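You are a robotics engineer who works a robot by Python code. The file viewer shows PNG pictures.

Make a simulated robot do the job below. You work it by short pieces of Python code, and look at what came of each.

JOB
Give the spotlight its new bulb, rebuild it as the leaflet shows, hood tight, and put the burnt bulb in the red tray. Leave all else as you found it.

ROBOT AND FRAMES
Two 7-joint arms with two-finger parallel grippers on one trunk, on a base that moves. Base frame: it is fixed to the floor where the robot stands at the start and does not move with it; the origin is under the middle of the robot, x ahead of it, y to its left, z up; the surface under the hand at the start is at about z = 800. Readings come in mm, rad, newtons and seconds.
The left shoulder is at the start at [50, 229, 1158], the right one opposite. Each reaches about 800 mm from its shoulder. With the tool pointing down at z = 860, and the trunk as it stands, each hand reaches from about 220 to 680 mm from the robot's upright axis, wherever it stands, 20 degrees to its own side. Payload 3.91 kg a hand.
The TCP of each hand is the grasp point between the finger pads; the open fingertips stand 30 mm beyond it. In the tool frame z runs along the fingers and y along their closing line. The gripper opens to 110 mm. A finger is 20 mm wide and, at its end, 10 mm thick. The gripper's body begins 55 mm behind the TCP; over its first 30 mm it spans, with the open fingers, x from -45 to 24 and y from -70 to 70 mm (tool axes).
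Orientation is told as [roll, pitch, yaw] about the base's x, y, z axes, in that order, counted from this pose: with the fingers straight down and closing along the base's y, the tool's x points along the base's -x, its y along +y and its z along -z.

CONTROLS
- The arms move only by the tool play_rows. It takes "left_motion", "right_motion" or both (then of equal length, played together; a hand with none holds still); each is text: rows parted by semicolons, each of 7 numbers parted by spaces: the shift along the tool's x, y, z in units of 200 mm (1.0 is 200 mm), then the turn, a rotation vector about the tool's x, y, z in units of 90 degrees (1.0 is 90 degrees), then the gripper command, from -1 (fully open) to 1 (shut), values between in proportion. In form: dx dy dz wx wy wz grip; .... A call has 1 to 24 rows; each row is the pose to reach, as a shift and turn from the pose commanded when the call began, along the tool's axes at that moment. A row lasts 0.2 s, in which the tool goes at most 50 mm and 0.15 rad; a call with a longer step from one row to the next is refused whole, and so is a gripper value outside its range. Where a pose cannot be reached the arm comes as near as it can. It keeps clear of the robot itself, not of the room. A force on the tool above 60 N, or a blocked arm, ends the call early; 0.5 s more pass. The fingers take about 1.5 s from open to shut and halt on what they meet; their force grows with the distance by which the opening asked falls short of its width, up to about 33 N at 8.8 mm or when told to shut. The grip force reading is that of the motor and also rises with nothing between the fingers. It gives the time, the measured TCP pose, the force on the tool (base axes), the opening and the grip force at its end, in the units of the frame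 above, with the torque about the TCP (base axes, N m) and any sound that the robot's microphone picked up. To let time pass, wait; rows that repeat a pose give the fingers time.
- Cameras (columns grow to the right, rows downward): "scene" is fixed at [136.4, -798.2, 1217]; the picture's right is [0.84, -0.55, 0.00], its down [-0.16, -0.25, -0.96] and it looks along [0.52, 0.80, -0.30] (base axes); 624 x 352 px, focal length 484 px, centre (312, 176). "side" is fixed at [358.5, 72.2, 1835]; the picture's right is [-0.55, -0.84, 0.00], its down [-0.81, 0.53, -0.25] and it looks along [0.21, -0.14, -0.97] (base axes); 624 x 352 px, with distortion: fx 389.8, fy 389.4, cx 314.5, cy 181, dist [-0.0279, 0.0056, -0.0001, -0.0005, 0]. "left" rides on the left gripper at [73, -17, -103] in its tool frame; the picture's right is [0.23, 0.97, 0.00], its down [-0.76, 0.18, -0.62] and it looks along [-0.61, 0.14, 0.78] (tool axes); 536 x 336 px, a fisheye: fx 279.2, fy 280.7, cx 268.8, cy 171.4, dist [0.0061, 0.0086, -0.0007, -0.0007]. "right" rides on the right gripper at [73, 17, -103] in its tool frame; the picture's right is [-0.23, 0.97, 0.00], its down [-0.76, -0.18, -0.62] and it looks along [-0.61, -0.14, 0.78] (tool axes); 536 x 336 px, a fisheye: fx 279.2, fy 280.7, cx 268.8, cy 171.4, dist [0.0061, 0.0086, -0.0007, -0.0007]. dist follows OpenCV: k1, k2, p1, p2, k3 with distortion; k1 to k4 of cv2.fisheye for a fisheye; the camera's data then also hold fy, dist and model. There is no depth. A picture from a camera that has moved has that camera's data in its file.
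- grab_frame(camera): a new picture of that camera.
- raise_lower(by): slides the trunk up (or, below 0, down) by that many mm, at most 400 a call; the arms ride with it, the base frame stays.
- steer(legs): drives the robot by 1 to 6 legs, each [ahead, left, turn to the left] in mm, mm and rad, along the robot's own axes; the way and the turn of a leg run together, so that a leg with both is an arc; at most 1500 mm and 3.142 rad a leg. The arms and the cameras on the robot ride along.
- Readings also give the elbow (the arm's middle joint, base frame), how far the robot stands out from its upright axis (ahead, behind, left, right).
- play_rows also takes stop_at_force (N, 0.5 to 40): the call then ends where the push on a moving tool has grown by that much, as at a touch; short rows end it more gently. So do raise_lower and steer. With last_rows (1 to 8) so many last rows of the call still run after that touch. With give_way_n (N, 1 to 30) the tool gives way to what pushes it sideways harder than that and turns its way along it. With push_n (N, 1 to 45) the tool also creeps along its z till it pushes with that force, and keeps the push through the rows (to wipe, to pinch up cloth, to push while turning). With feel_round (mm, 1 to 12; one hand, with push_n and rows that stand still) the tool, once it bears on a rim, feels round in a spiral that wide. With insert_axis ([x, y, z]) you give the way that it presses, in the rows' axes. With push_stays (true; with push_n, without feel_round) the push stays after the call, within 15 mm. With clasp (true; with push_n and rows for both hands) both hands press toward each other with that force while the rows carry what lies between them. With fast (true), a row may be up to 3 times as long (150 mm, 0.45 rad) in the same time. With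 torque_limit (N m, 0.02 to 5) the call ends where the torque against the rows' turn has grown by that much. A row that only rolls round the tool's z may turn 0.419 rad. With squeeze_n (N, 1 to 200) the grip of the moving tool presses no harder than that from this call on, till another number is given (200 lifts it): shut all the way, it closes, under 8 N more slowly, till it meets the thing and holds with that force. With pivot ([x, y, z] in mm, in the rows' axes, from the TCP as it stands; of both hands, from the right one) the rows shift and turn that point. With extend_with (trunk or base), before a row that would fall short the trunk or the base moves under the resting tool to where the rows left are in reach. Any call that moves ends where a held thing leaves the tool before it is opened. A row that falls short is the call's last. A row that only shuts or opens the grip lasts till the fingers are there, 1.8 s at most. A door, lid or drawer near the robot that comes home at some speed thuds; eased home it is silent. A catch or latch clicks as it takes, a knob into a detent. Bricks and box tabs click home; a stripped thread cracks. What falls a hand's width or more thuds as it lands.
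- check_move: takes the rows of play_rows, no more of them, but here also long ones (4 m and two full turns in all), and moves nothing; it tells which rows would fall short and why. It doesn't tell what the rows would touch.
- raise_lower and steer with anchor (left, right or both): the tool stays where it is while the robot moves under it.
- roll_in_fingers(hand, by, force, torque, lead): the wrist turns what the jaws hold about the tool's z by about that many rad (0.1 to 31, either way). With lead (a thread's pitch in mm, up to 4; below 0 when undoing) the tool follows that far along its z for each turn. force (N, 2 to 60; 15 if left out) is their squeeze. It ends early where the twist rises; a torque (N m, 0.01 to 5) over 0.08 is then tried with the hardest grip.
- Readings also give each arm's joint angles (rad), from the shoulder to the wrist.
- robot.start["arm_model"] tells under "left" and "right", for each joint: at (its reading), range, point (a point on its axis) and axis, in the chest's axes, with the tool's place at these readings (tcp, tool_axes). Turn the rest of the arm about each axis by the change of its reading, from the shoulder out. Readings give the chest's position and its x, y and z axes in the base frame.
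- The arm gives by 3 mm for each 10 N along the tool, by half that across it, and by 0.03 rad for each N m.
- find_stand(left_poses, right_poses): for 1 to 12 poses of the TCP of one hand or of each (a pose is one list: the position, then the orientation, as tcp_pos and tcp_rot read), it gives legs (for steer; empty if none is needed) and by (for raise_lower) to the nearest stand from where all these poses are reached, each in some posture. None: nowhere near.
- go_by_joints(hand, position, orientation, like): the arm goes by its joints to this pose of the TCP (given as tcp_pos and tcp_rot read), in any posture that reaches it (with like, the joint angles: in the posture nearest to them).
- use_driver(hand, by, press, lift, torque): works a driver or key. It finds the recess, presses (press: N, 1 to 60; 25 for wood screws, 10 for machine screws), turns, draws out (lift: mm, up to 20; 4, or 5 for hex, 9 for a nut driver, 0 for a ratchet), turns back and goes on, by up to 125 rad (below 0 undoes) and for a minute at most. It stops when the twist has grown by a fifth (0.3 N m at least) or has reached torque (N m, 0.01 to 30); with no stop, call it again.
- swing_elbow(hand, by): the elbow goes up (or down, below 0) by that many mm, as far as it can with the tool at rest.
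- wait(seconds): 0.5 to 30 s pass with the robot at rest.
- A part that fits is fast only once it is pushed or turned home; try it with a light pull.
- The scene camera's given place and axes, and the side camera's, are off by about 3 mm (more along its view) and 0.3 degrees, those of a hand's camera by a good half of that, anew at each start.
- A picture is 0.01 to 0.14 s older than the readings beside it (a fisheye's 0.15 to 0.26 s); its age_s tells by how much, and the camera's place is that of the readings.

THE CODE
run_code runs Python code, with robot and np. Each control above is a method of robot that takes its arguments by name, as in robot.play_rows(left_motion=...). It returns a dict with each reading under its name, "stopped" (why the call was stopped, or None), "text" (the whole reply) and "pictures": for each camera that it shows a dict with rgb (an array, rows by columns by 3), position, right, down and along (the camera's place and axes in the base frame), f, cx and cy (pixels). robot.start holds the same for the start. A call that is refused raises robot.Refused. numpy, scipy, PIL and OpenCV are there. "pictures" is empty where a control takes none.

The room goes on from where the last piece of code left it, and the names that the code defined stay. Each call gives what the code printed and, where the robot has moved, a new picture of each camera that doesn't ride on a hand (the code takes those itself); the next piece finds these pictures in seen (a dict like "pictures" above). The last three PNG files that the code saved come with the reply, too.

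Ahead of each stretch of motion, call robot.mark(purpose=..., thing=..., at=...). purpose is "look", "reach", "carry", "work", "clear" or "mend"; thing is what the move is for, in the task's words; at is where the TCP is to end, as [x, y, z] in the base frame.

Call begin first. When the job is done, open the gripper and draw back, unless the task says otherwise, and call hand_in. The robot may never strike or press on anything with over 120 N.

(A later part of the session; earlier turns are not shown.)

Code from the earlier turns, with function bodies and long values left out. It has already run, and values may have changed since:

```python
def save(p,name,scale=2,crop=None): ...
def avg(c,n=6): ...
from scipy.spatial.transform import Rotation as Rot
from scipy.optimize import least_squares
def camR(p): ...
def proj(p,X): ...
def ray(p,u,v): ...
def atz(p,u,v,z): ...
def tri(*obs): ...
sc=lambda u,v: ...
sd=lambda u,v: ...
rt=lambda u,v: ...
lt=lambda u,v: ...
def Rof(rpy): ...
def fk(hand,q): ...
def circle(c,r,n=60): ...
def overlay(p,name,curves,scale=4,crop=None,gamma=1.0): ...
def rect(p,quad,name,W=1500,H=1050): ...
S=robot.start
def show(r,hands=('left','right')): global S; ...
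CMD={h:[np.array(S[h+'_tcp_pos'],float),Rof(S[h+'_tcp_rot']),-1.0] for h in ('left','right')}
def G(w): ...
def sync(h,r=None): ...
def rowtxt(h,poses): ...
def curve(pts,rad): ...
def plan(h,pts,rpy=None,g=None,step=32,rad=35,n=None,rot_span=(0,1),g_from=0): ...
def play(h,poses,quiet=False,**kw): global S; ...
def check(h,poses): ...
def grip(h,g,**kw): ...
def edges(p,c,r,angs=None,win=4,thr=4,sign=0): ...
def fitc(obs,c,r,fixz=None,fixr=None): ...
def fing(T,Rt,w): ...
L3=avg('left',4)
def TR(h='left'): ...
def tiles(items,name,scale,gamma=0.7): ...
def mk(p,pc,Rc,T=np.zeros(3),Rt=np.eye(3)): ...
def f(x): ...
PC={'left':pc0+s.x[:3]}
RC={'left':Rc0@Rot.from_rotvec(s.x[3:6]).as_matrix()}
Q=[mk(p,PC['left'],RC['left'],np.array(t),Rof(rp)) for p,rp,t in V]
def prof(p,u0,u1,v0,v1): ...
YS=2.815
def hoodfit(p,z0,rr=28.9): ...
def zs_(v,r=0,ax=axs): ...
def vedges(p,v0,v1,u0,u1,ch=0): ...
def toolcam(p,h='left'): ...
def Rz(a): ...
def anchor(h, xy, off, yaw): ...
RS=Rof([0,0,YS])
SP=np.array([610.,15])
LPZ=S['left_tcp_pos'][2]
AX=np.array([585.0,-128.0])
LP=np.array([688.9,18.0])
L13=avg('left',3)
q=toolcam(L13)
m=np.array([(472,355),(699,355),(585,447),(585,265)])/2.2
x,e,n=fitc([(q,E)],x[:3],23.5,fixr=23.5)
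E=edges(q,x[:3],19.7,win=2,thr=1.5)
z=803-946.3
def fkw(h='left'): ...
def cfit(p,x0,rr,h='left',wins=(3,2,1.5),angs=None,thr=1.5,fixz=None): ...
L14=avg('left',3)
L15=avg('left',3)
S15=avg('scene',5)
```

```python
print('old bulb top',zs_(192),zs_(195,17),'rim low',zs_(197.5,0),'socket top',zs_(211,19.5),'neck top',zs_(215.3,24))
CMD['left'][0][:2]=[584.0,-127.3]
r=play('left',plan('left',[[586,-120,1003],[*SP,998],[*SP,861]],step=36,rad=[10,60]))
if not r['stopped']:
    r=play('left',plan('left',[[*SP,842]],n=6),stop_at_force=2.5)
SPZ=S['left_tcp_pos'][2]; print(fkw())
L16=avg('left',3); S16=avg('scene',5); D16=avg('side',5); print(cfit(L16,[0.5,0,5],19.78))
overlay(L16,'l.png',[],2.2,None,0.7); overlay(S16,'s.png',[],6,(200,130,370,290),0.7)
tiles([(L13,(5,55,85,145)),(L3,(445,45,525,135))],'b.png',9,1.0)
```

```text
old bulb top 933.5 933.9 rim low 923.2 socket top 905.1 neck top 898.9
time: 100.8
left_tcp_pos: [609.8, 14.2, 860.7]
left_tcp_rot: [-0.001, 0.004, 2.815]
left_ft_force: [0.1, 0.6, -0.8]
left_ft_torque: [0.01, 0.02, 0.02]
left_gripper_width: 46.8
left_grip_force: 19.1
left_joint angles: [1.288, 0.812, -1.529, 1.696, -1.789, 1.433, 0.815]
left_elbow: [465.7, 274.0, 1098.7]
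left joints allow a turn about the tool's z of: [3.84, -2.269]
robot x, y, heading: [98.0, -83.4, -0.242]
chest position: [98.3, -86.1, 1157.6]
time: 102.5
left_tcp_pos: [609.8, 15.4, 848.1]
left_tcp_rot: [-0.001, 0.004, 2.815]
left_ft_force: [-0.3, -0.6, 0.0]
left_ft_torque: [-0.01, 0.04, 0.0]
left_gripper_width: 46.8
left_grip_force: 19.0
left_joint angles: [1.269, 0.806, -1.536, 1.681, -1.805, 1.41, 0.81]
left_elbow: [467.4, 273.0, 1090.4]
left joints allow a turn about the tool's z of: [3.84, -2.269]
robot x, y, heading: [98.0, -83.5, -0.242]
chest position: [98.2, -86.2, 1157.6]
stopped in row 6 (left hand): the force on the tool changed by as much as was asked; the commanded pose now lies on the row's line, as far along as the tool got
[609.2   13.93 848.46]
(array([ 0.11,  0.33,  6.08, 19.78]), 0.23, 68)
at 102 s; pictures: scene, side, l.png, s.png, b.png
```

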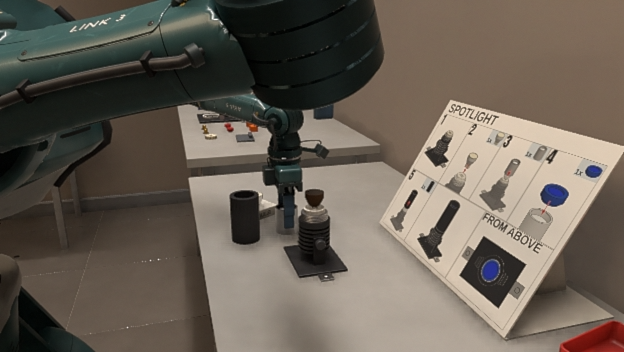

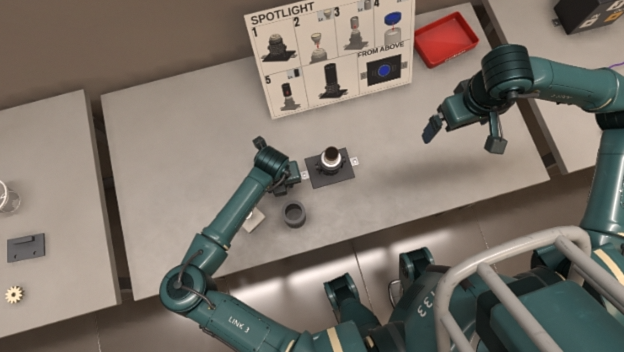

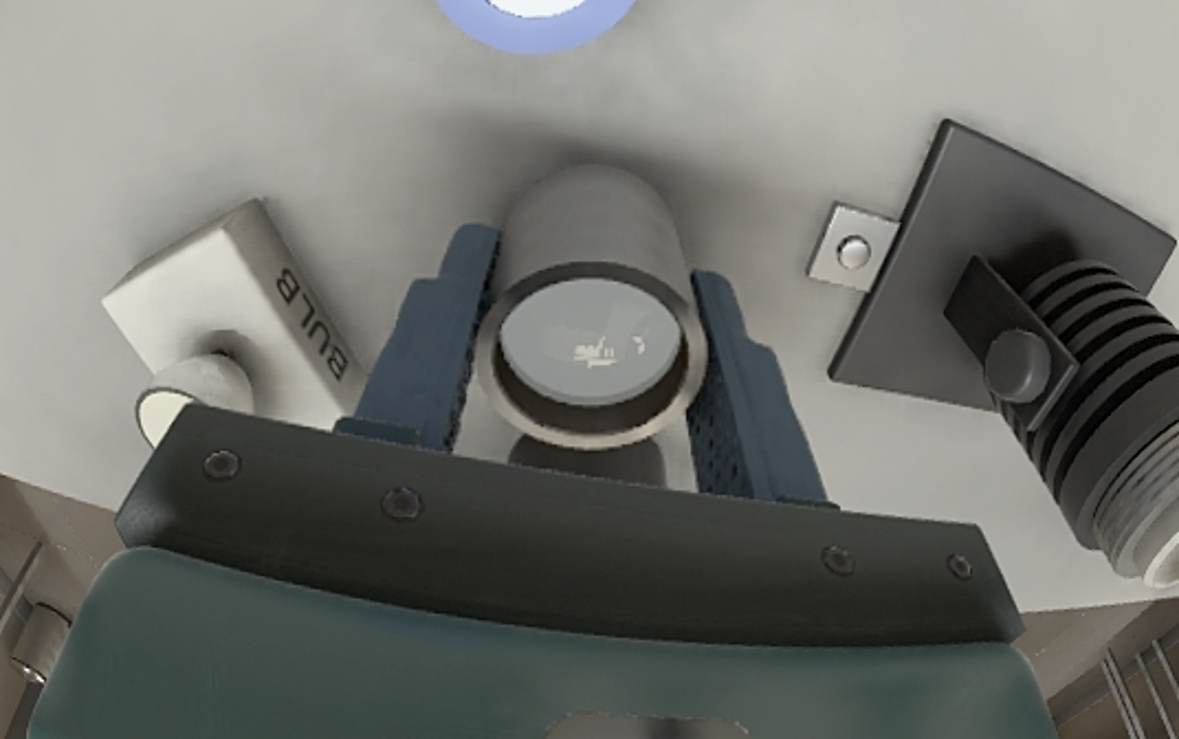

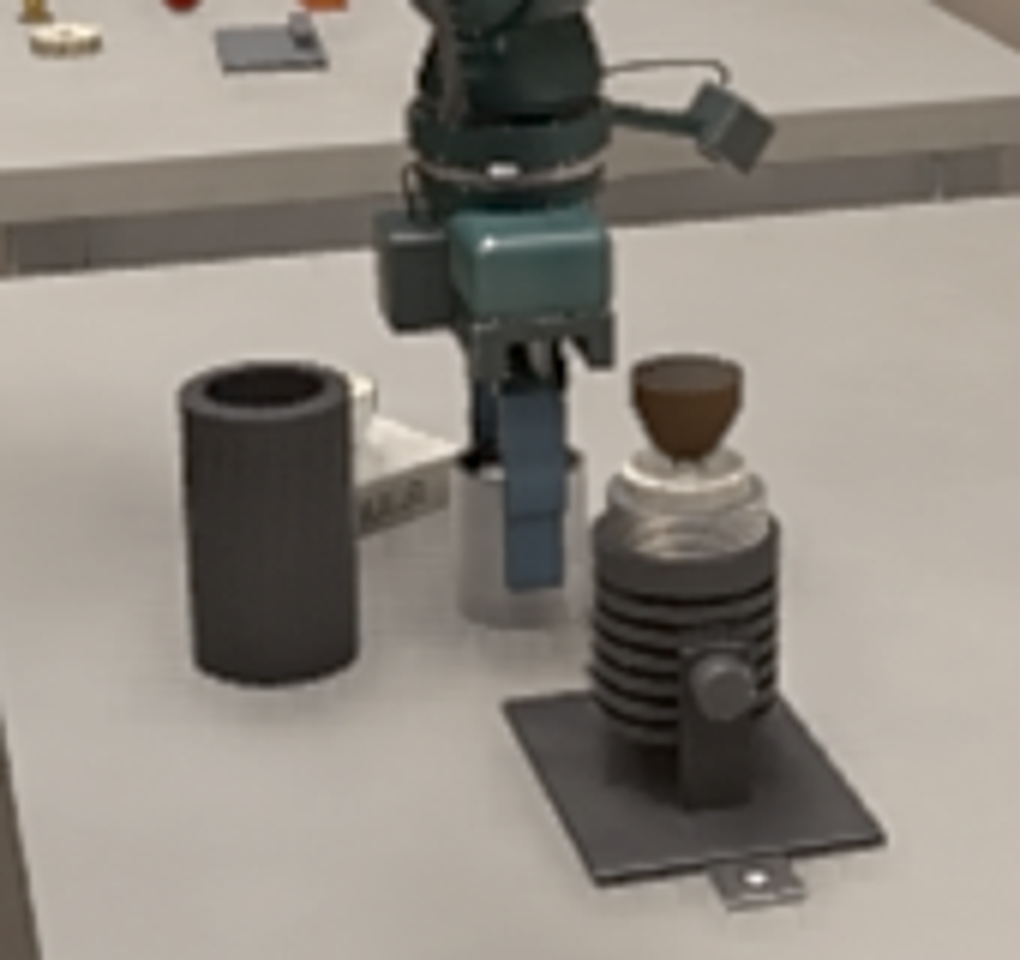

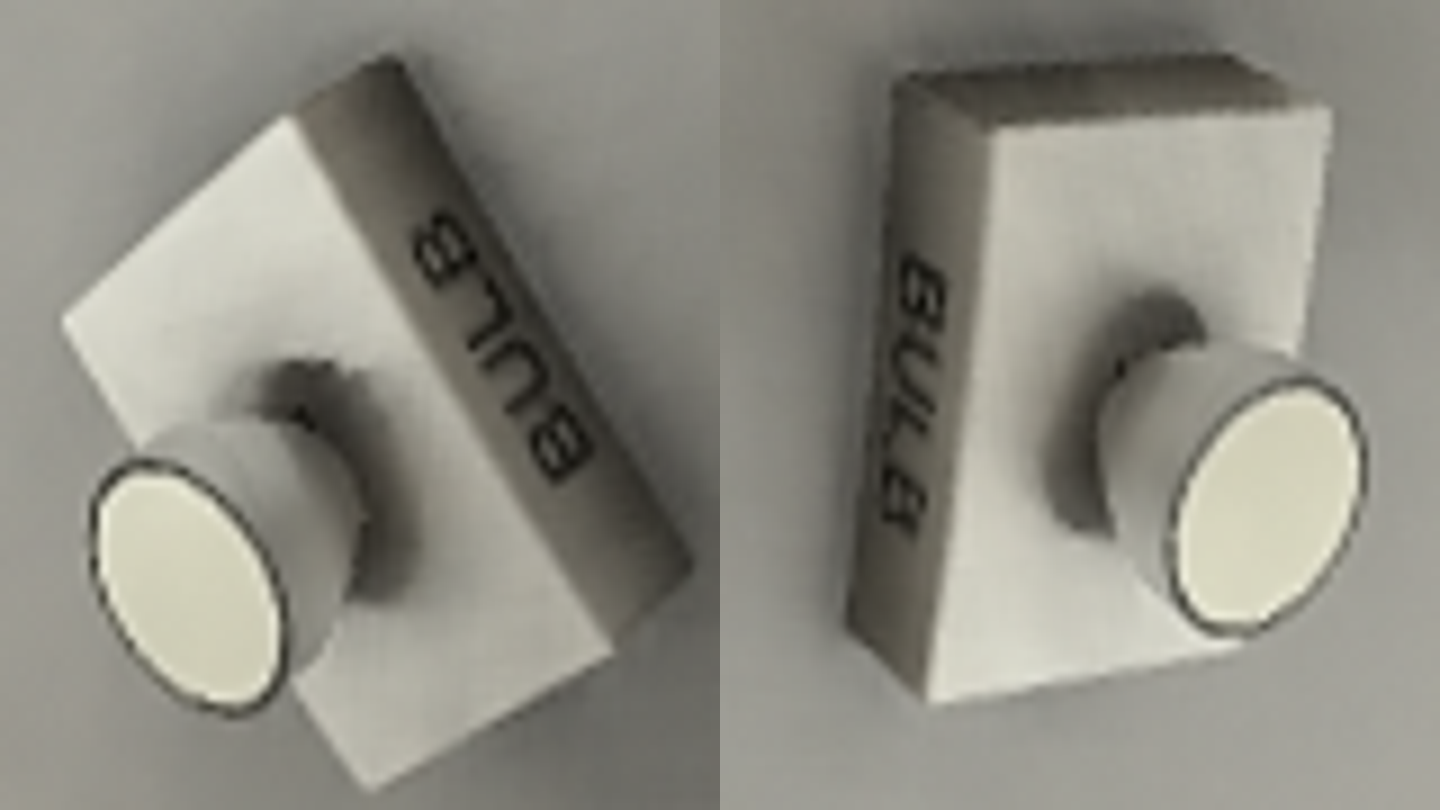

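```python
Q13=mk(L13,PC['left'],RC['left'],np.array([587.4,-129.8,946.3]),Rof([-0.001,0.002,2.817]))
c13=[(5+u/9,55+v/9) for u,v in [(290,115),(62,318),(370,793),(612,653)]]
c3=[(445+u/9,45+v/9) for u,v in [(210,703),(610,107),(273,128)]]
print(tri((Q13,*c13[0]),(Q[2],*c3[0])),tri((Q13,*c13[2]),(Q[2],*c3[1])),tri((Q13,*c13[3]),(Q[2],*c3[2])))
print(tri((Q13,5+189/9,55+588/9),(Q[2],445+548/9,45+507/9)))
X=np.array([atz(Q13,*u,823) for u in c13]); print(X,X.mean(0)); d=X[0]+X[1]-X[2]-X[3]; e=X[1]+X[2]-X[0]-X[3]; print(np.arctan2(d[1],d[0]),np.arctan2(e[1],e[0])-np.pi/2)
X=np.array([atz(Q[2],*u,823) for u in c3]); d=X[0]-X[2]; print(np.arctan2(d[1],d[0]))
print({k:v for k,v in S.items() if k.startswith('right')},fkw('right'))
R16=avg('right',5); T,Rt=TR('right'); print(Rt.T@(R16['position']-T),Rot.from_matrix(camR(R16)@Rt).as_rotvec()*1000)
tiles([(R16,(145,120,185,180)),(R16,(355,80,395,140))],'a.png',12)
```

```text
(array([639.23, 103.88, 823.23]), [0.7, 0.7]) (array([550.91, 143.56, 823.02]), [0.5, 0.5]) (array([563.28,  87.05, 823.1 ]), [0.0, 0.0])
(array([595.25, 123.94, 850.34]), [0.5, 0.5])
[[639.18 103.13 823.  ]
 [626.88 159.58 823.  ]
 [551.02 142.81 823.  ]
 [563.24  87.08 823.  ]] [595.08 123.15 823.  ]
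0.21289349602750865 0.21520474771594844
0.22953674308917413
{'right_tcp_pos': [448.0, -314.8, 1149.4], 'right_tcp_rot': [0.003, 0.001, -0.248], 'right_ft_force': [0.0, -0.2, 1.3], 'right_ft_torque': [0.0, 0.0, 0.01], 'right_gripper_width': 109.7, 'right_grip_force': 0.2, 'right_joint angles': [1.78, 0.634, -1.227, 1.848, -1.258, 1.962, -1.833], 'right_elbow': [297.8, -542.1, 1219.4]} [ 446.87 -314.92 1148.84]
[  73.14   19.05 -102.37] [  477.16   603.13 -1721.77]
at 102 s; pictures: a.png
```

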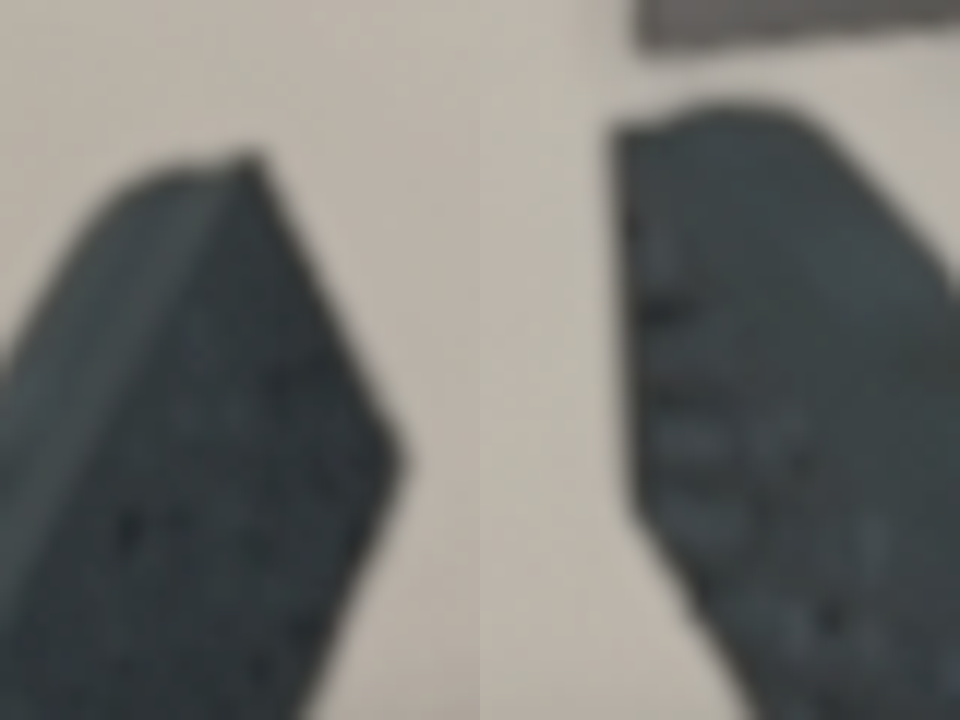

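```python
FO=[((10,-54.9),(145+260/12,120+145/12)),((-10,-54.9),(145+416/12,120+460/12)),((10,54.9),(355+(608-480)/12,80+122/12)),((-10,54.9),(355+(630-480)/12,80+505/12))]
Rc0=Rot.from_rotvec([.477,.603,-1.7218]).as_matrix(); pc0=np.array([72.3,18.5,-102.4])
def f(x):
    q=mk(R16,pc0+x[:3],Rc0@Rot.from_rotvec(x[3:6]).as_matrix())
    res=[(proj(q,[a[0]/10*9.47,a[1],27.2])[0]-np.array(u))/0.3 for a,u in FO]
    return np.r_[np.ravel(res),x[:3]/1.5,x[3:6]/0.003]
s=least_squares(f,np.zeros(6)); print(s.x[:3],s.x[3:6]*1000,s.fun[:8]*.3)
PC['right']=pc0+s.x[:3]; RC['right']=Rc0@Rot.from_rotvec(s.x[3:6]).as_matrix()
qq=mk(R16,PC['right'],RC['right'],T,Rt); print('axis by right cam',(atz(qq,350+73/7,20+287/7,803)+atz(qq,350+590/7,20+256/7,803))/2)
def play2(pl,pr,quiet=False,**kw):
    global S
    r=robot.play_rows(left_motion=rowtxt('left',pl),right_motion=rowtxt('right',pr),**kw); S=r
    for h,ps in(('left',pl),('right',pr)):
        CMD[h]=[np.array(ps[-1][0],float),ps[-1][1],ps[-1][2]]
        if r['stopped']: sync(h,r)
    if not quiet: show(r)
    return r
SP=np.array([609.6,14.7]); BP=np.array([595.2,123.8]); YB=1.788; YR=-0.248
CMD['left']=[np.array([610,15,SPZ+0.3]),RS,1.0]
CMD['right']=[np.array([447.7,-314.5,1149.2]),Rof([0.002,0.0005,-0.247]),-1.0]
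robot.mark(purpose='clear',thing='grey sleeve',at=[*SP,900])
r=grip('left',G(60),quiet=True)
pl=plan('left',[[*SP,912],[*BP,912],[*BP,860]],[0,0,YB],G(60),n=12,rad=[25,25],rot_span=(0.1,0.95))
pr=plan('right',[[*AX,1010],[*AX,945]],[0,0,YR],G(62),n=12,rad=[35])
check('right',pr)
robot.mark(purpose='reach',thing='burnt bulb (right hand) and new bulb (left hand)',at=[*AX,945])
r=play2(pl,pr)
L17=avg('left',3); R17=avg('right',3); S17=avg('scene',3)
xl=cfit(L17,[0,0,-10],16.7,wins=(6,3,2)); xr=cfit(R17,[0,0,-11.5],16.7,'right',wins=(8,4,2)); print(xl,xr,fkw(),fkw('right'))
overlay(toolcam(L17),'l.png',[circle(xl[0][:3],16.7)],4,(130,0,410,220),0.8); overlay(toolcam(R17,'right'),'r.png',[circle(xr[0][:3],16.7)],4,(130,0,410,220),0.7)
```

```text
[-2.08 -0.2  -0.43] [-0.61  1.28 -0.03] [ 0.07 -0.13 -0.04  0.19  0.07  0.11 -0.1  -0.12]
axis by right cam [ 585.06 -130.44  803.  ]
every row is in reach
time: 105.9
left_tcp_pos: [593.3, 123.1, 860.6]
left_tcp_rot: [0.0, -0.001, 1.787]
left_ft_force: [0.8, 0.6, -0.9]
left_ft_torque: [0.03, -0.04, -0.01]
left_gripper_width: 60.5
left_grip_force: 0.1
left_joint angles: [1.267, 1.133, -1.534, 1.827, -1.758, 1.374, -0.398]
left_elbow: [408.1, 352.6, 1113.0]
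right_tcp_pos: [585.7, -127.5, 945.4]
right_tcp_rot: [0.001, 0.003, -0.248]
right_ft_force: [-0.6, 0.8, -1.0]
right_ft_torque: [-0.01, -0.02, 0.01]
right_gripper_width: 61.8
right_grip_force: 0.0
right_joint angles: [1.588, -0.045, -1.676, 1.173, -1.513, 1.482, -1.927]
right_elbow: [399.1, -361.3, 1160.8]
left joints allow a turn about the tool's z of: [2.618, -3.316]
right joints allow a turn about the tool's z of: [4.887, -1.047]
robot x, y, heading: [98.0, -83.4, -0.242]
chest position: [98.1, -86.1, 1157.0]
(array([  3.61,  -0.76, -11.58,  16.7 ]), 0.27, 58) (array([-1.11,  0.01, -9.53, 16.7 ]), 0.12, 74) [592.55 124.68 860.61] [ 584.01 -128.18  944.16]
at 106 s; pictures: scene, side, l.png, r.png
```

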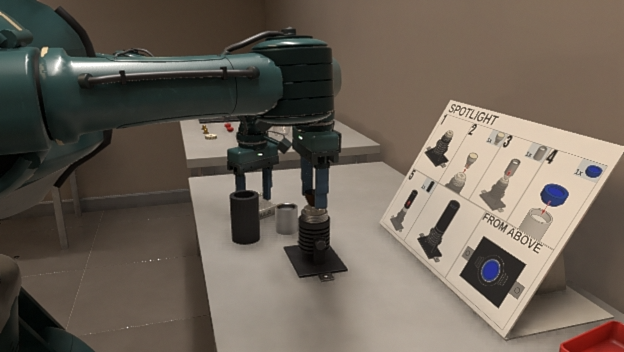

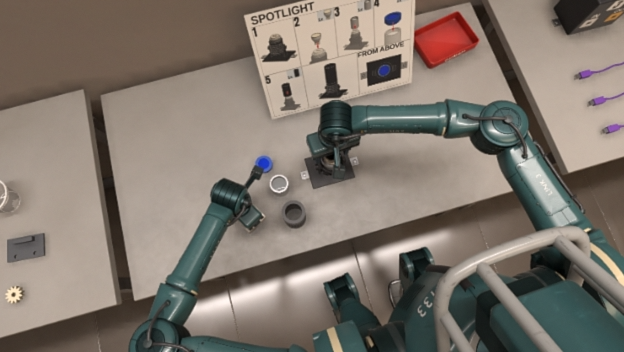

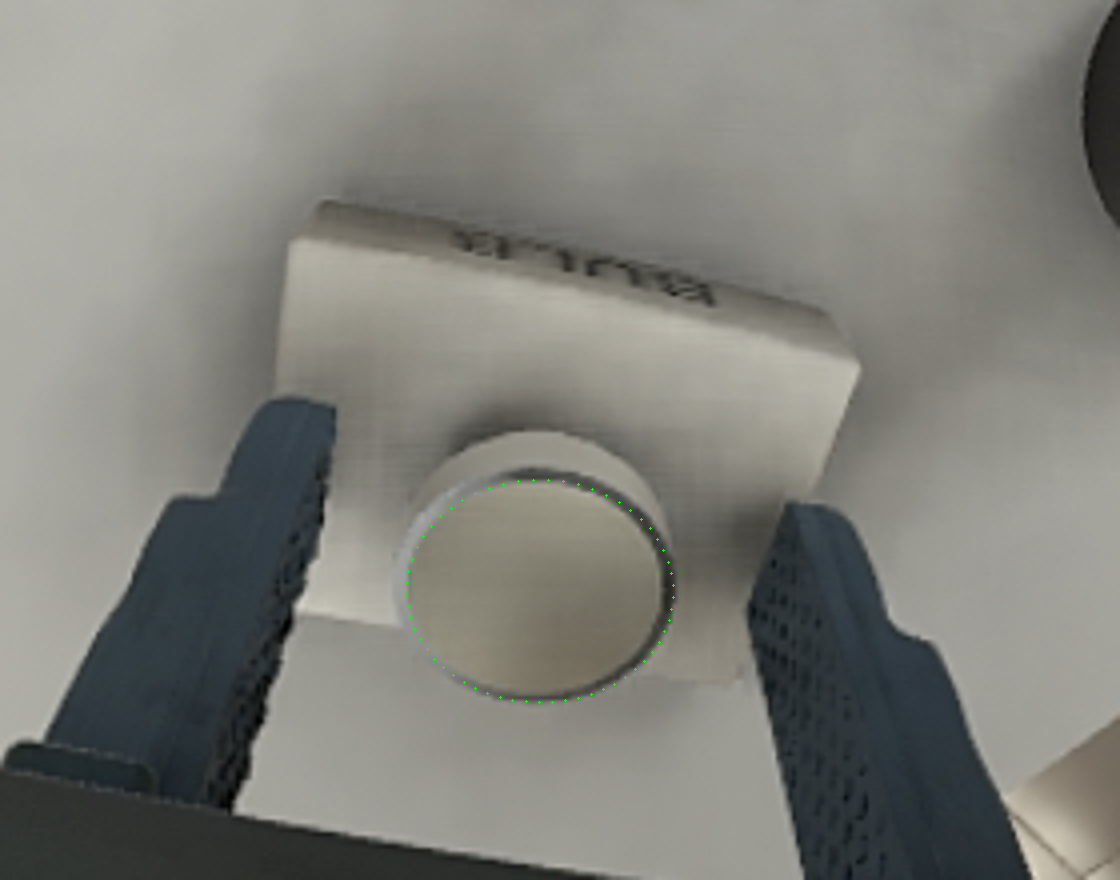

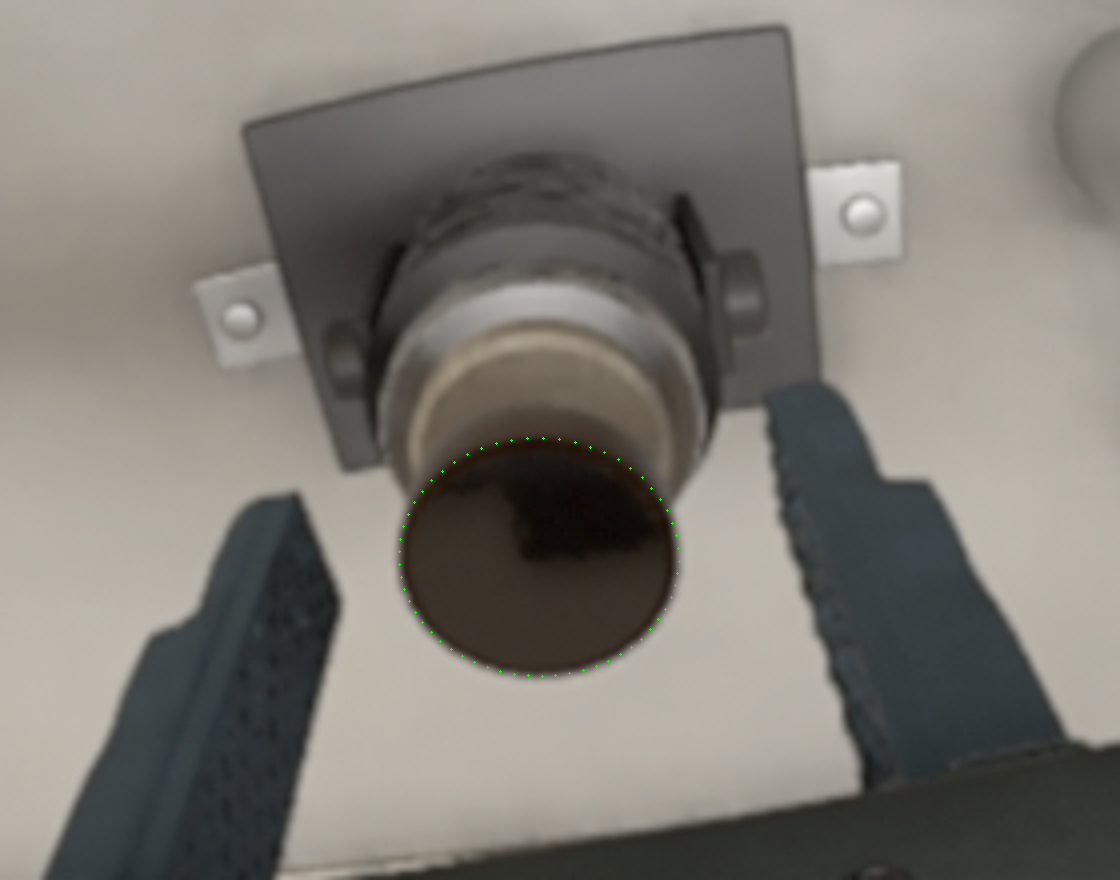

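```python
q=toolcam(L17)
m=np.array([(394,585),(677,590),(535,467),(535,703)])/4+[130,0]
for rr in(16.8,17,17.3): print(fitc([(q,m)],[0,0,-10],rr,fixr=rr))
for z in(-36,-37.5):
    X=np.array([atz(q,130+u/4,v/4,z) for u,v in[(291,238),(861,367),(738,686)]]); print(X,(X[0]+X[2])/2,np.linalg.norm(X[0]-X[1]),np.linalg.norm(X[2]-X[1]))
qr=toolcam(R17,'right'); z=803-945; a,b=atz(qr,130+240/4,318/4,z),atz(qr,130+863/4,214/4,z); print((a+b)/2,b-a,np.arctan2(*(b-a)[1::-1])-np.pi/2-0.248+np.pi)
print(cfit(R17,[0,0,-11.5],17,'right'))
```

```text
(array([-0.62, -2.16, -6.09, 16.8 ]), 0.07, 6)
(array([ 0.25, -1.99, -7.4 , 17.  ]), 0.07, 6)
(array([ 1.54, -1.73, -9.36, 17.3 ]), 0.07, 6)
[[-28.02 -40.93 -36.  ]
 [-27.63  36.87 -36.  ]
 [ 29.1   37.55 -36.  ]] [  0.54  -1.69 -36.  ] 77.80592676278407 56.73911340056289
[[-27.54 -41.19 -37.5 ]
 [-27.14  37.45 -37.5 ]
 [ 30.2   38.13 -37.5 ]] [  1.33  -1.53 -37.5 ] 78.63956146090419 57.34703230390674
[   0.8    -1.11 -142.  ] [  7.7  144.67  -0.  ] 2.8404119805692334
(array([  0.14,  -0.32, -11.56,  17.  ]), 0.12, 74)
at 106 s; pictures: none, as the robot has not moved
```

```python
BP=np.array([594.6,124.8]); RB=Rof([0,0,YB]); RR=Rof([0,0,YR])
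anchor('left',BP,[0.7,-1.4],YB); anchor('right',AX,[0.2,-0.4],YR)
r=play2([(np.array([*BP,860]),RB,G(44)),(np.array([*BP,860]),RB,1.0)],[(np.array([*AX,945]),RR,G(44)),(np.array([*AX,945]),RR,1.0)],squeeze_n=22)
L18=avg('left',3); BZ=S['left_tcp_pos'][2]
robot.mark(purpose='work',thing='burnt bulb',at=[*AX,970])
r=play('right',plan('right',[[*AX,970]],n=5),stop_at_force=28)
R18=avg('right',4); S18=avg('scene',5); print(cfit(R18,[0,0,-11.5],17,'right'))
overlay(R18,'r.png',[],4,(130,0,410,220),0.7); overlay(S18,'s.png',[],12,(280,160,350,230),0.7); overlay(L18,'l.png',[],4,(130,0,410,220),0.8)
```

```text
time: 107.7
left_tcp_pos: [594.8, 124.4, 860.4]
left_tcp_rot: [0.0, 0.0, 1.786]
left_ft_force: [0.2, 0.0, 0.6]
left_ft_torque: [-0.03, 0.01, -0.01]
left_gripper_width: 33.6
left_grip_force: 19.8
left_joint angles: [1.267, 1.129, -1.534, 1.82, -1.758, 1.374, -0.401]
left_elbow: [408.1, 352.6, 1113.0]
right_tcp_pos: [585.8, -128.4, 945.4]
right_tcp_rot: [0.001, 0.001, -0.247]
right_ft_force: [0.3, 0.6, 0.3]
right_ft_torque: [-0.03, -0.03, -0.03]
right_gripper_width: 33.6
right_grip_force: 18.7
right_joint angles: [1.588, -0.044, -1.676, 1.173, -1.513, 1.482, -1.929]
right_elbow: [399.1, -361.3, 1160.8]
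left joints allow a turn about the tool's z of: [2.618, -3.316]
right joints allow a turn about the tool's z of: [4.887, -1.047]
robot x, y, heading: [98.0, -83.4, -0.242]
chest position: [98.2, -86.1, 1157.0]
time: 109.2
right_tcp_pos: [584.2, -128.6, 969.6]
right_tcp_rot: [0.001, 0.003, -0.247]
right_ft_force: [-0.4, 0.3, -0.1]
right_ft_torque: [0.01, 0.0, 0.0]
right_gripper_width: 33.6
right_grip_force: 19.2
right_joint angles: [1.628, -0.04, -1.648, 1.176, -1.487, 1.52, -1.929]
right_elbow: [397.5, -365.2, 1171.9]
right joints allow a turn about the tool's z of: [4.887, -1.047]
robot x, y, heading: [98.0, -83.4, -0.242]
chest position: [98.2, -86.1, 1156.9]
heard: pop
(array([  0.46,  -0.36, -11.32,  17.  ]), 0.2, 64)
at 109 s; pictures: scene, side, r.png, s.png, l.png
```

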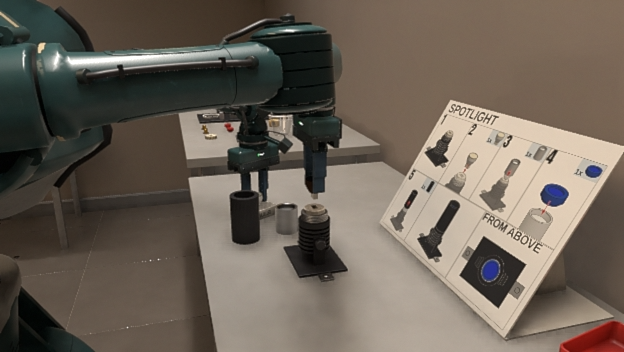

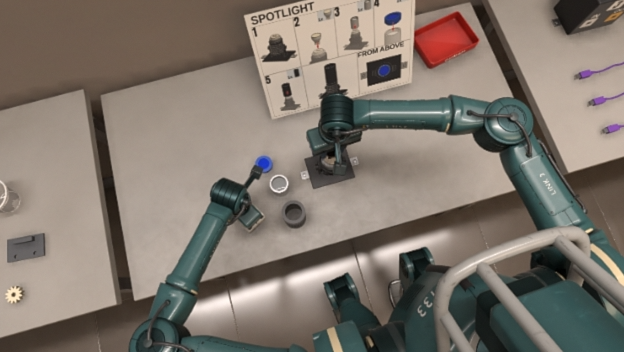

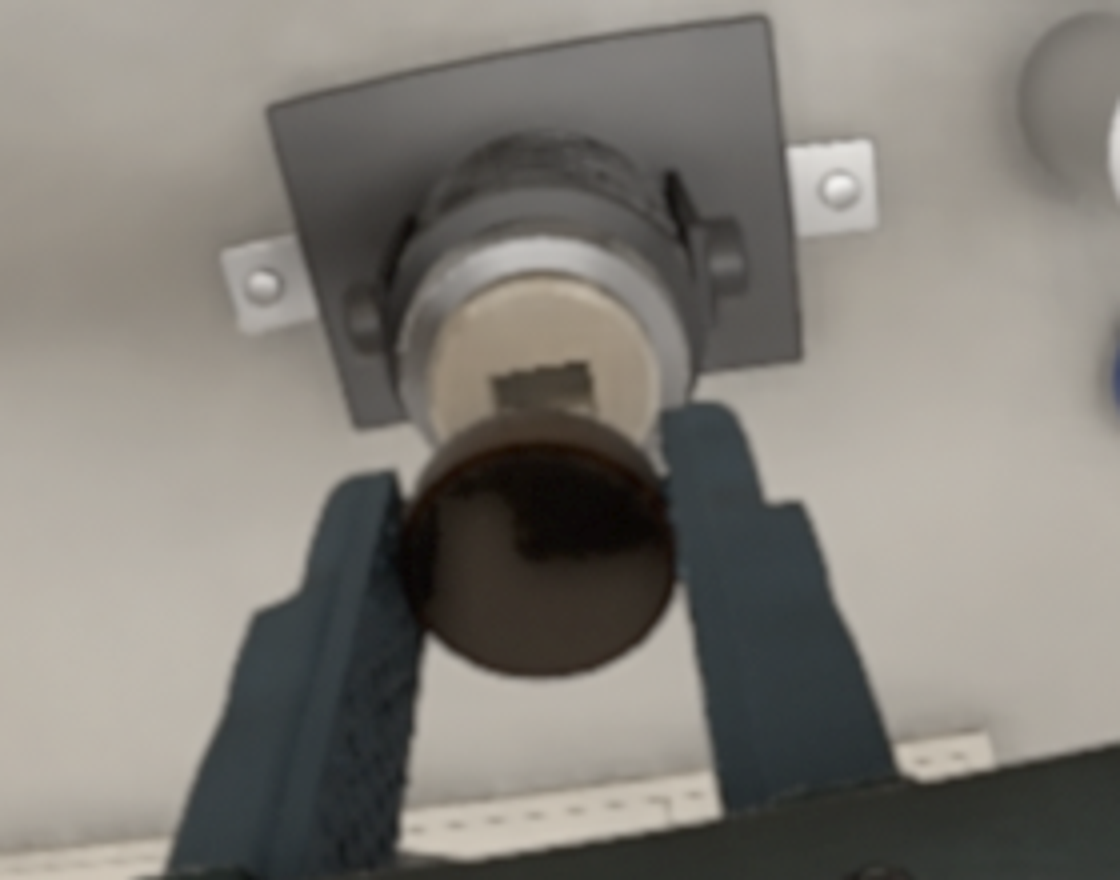

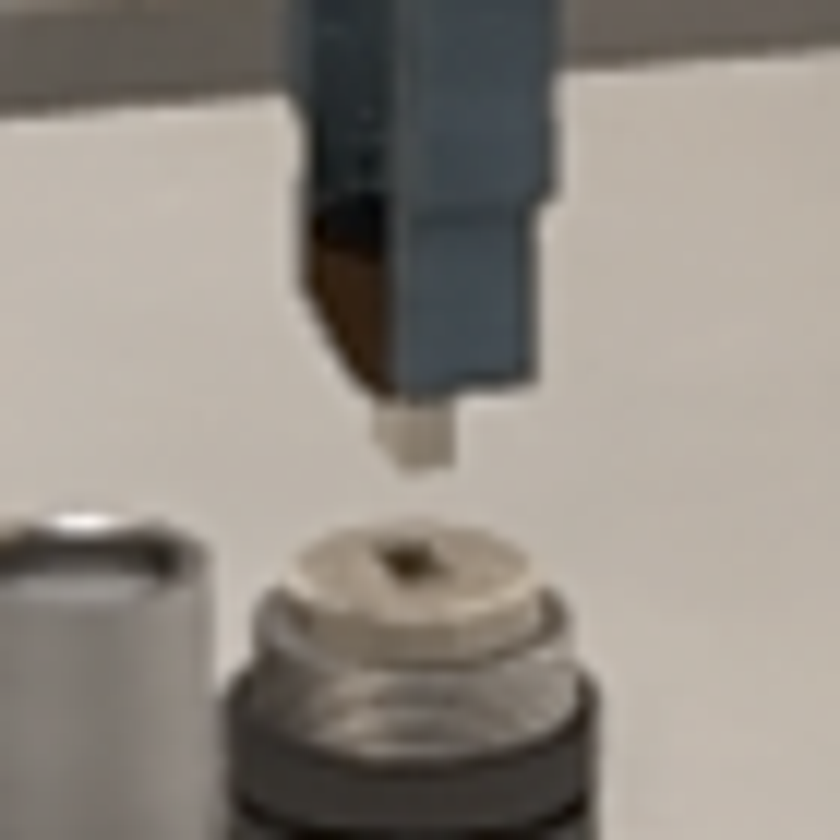

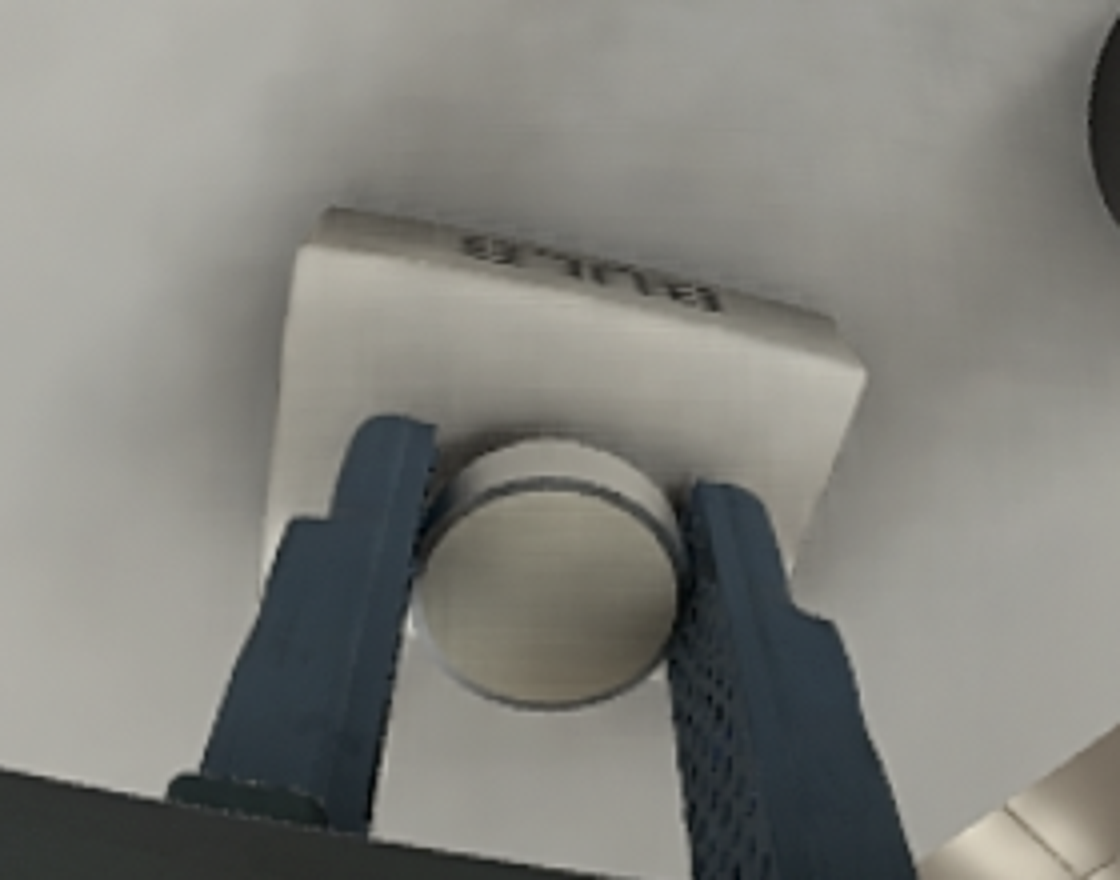

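```python
qr=toolcam(R18,'right'); z=905-969.6; a,b=atz(qr,130+490/4,375/4,z),atz(qr,130+591/4,361/4,z); print(a,b,np.arctan2(*(b-a)[1::-1])-np.pi/2-0.248+np.pi)
print('foot bottom',zs_(160+472/12,7),'slot',zs_(160+560/12))
RP=np.array([545.,-385,1110])
pr=plan('right',[[*AX,1000],RP],n=11,rad=[28]); check('right',pr)
pl=plan('left',[[*BP,890]],n=11)
robot.mark(purpose='carry',thing='new bulb (left hand) and burnt bulb (right hand)',at=[*AX,941])
r=play2(pl,pr)
L19=avg('left',4); S19=avg('scene',5)
overlay(L19,'l.png',[],6,(170,30,370,200),0.9); overlay(S19,'s.png',[],10,(215,150,330,240),0.7)
```

```text
[ -4.25  -8.07 -64.6 ] [ -2.94   8.24 -64.6 ] 2.813559755573862
foot bottom 922.3 slot 905.8
every row is in reach
time: 111.9
left_tcp_pos: [596.4, 125.2, 889.2]
left_tcp_rot: [0.0, 0.0, 1.786]
left_ft_force: [-0.8, 0.0, -0.6]
left_ft_torque: [0.02, -0.03, -0.01]
left_gripper_width: 33.6
left_grip_force: 19.4
left_joint angles: [1.314, 1.143, -1.501, 1.843, -1.717, 1.44, -0.403]
left_elbow: [406.4, 351.8, 1123.3]
right_tcp_pos: [544.5, -385.1, 1110.4]
right_tcp_rot: [0.003, 0.001, -0.247]
right_ft_force: [0.3, -0.2, 0.0]
right_ft_torque: [0.01, -0.02, 0.02]
right_gripper_width: 33.6
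right_grip_force: 19.4
right_joint angles: [1.855, 0.623, -1.539, 1.473, -1.356, 1.787, -2.264]
right_elbow: [296.1, -537.6, 1231.1]
left joints allow a turn about the tool's z of: [2.618, -3.316]
right joints allow a turn about the tool's z of: [5.585, -0.698]
robot x, y, heading: [98.0, -83.4, -0.242]
chest position: [98.3, -86.1, 1157.1]
at 112 s; pictures: scene, side, l.png, s.png
```

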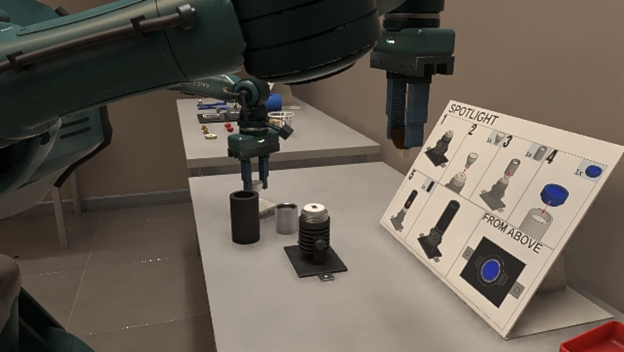

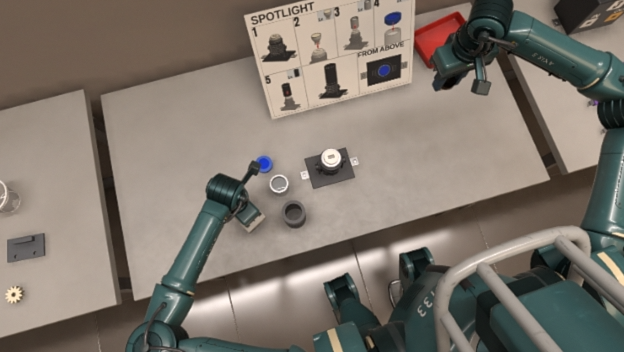

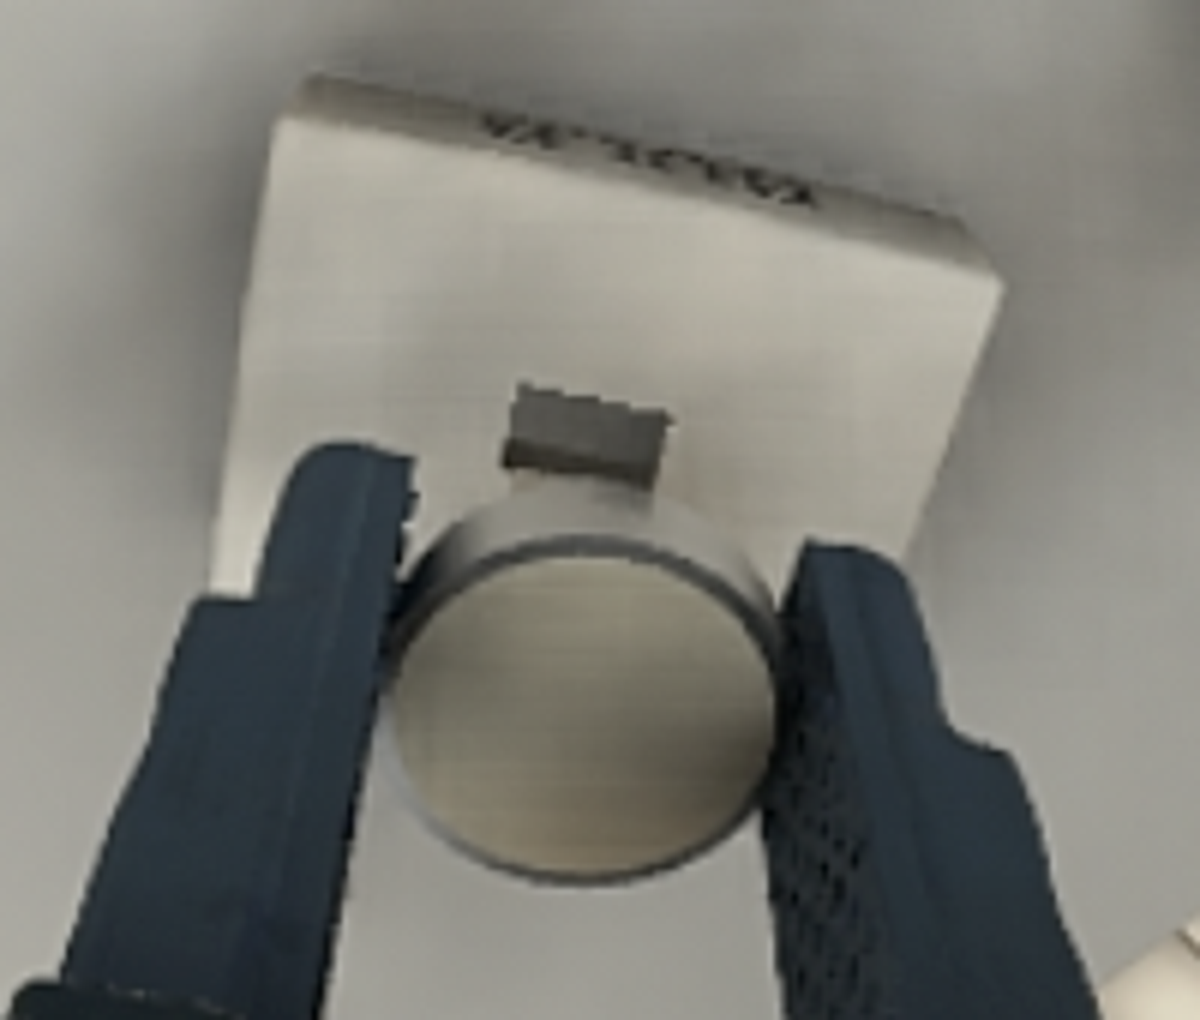

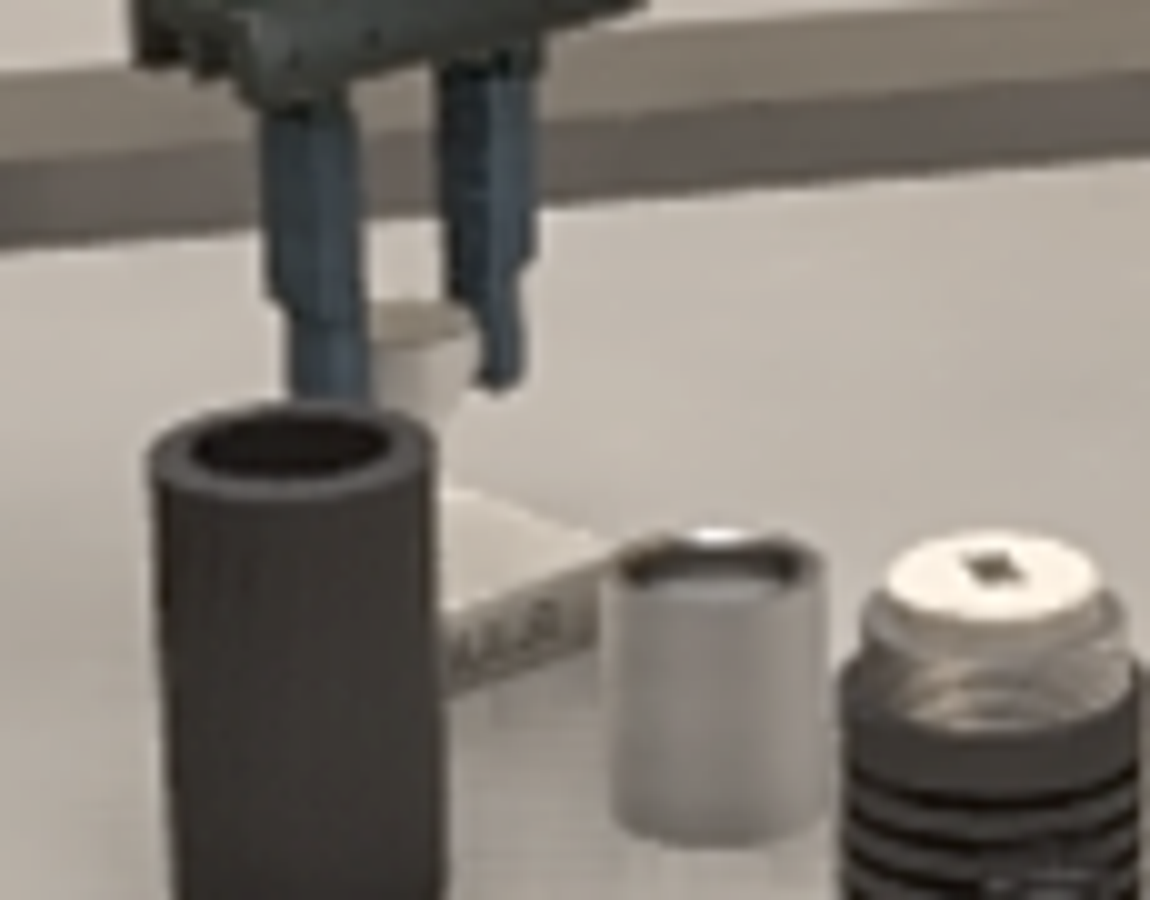

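```python
YK=2.84; RK=Rof([0,0,YK])
CMD['left'][0][:2]=[595.2,124.9]
robot.mark(purpose='carry',thing='new bulb',at=[*AX,942])
r=play('left',plan('left',[[594,100,975],[584.6,-127.4,985],[584.6,-127.4,959]],[0,0,YK],step=34,rad=[55,24],rot_span=(0,0.9)))
L20=avg('left',5); S20=avg('scene',5); print(fkw())
overlay(L20,'l.png',[],9,(210,50,330,190),1.0); overlay(S20,'s.png',[],12,(280,160,350,230),0.9)
```

```text
time: 114.7
left_tcp_pos: [587.2, -128.4, 957.1]
left_tcp_rot: [0.003, 0.001, 2.84]
left_ft_force: [-0.9, 0.8, -0.1]
left_ft_torque: [-0.02, -0.02, -0.01]
left_gripper_width: 33.6
left_grip_force: 19.4
left_joint angles: [1.466, 0.435, -1.473, 1.576, -1.665, 1.621, 1.079]
left_elbow: [510.5, 165.5, 1135.3]
left joints allow a turn about the tool's z of: [4.014, -1.92]
robot x, y, heading: [98.0, -83.4, -0.242]
chest position: [99.4, -86.7, 1162.4]
[ 586.96 -128.99  958.22]
at 115 s; pictures: scene, side, l.png, s.png
```

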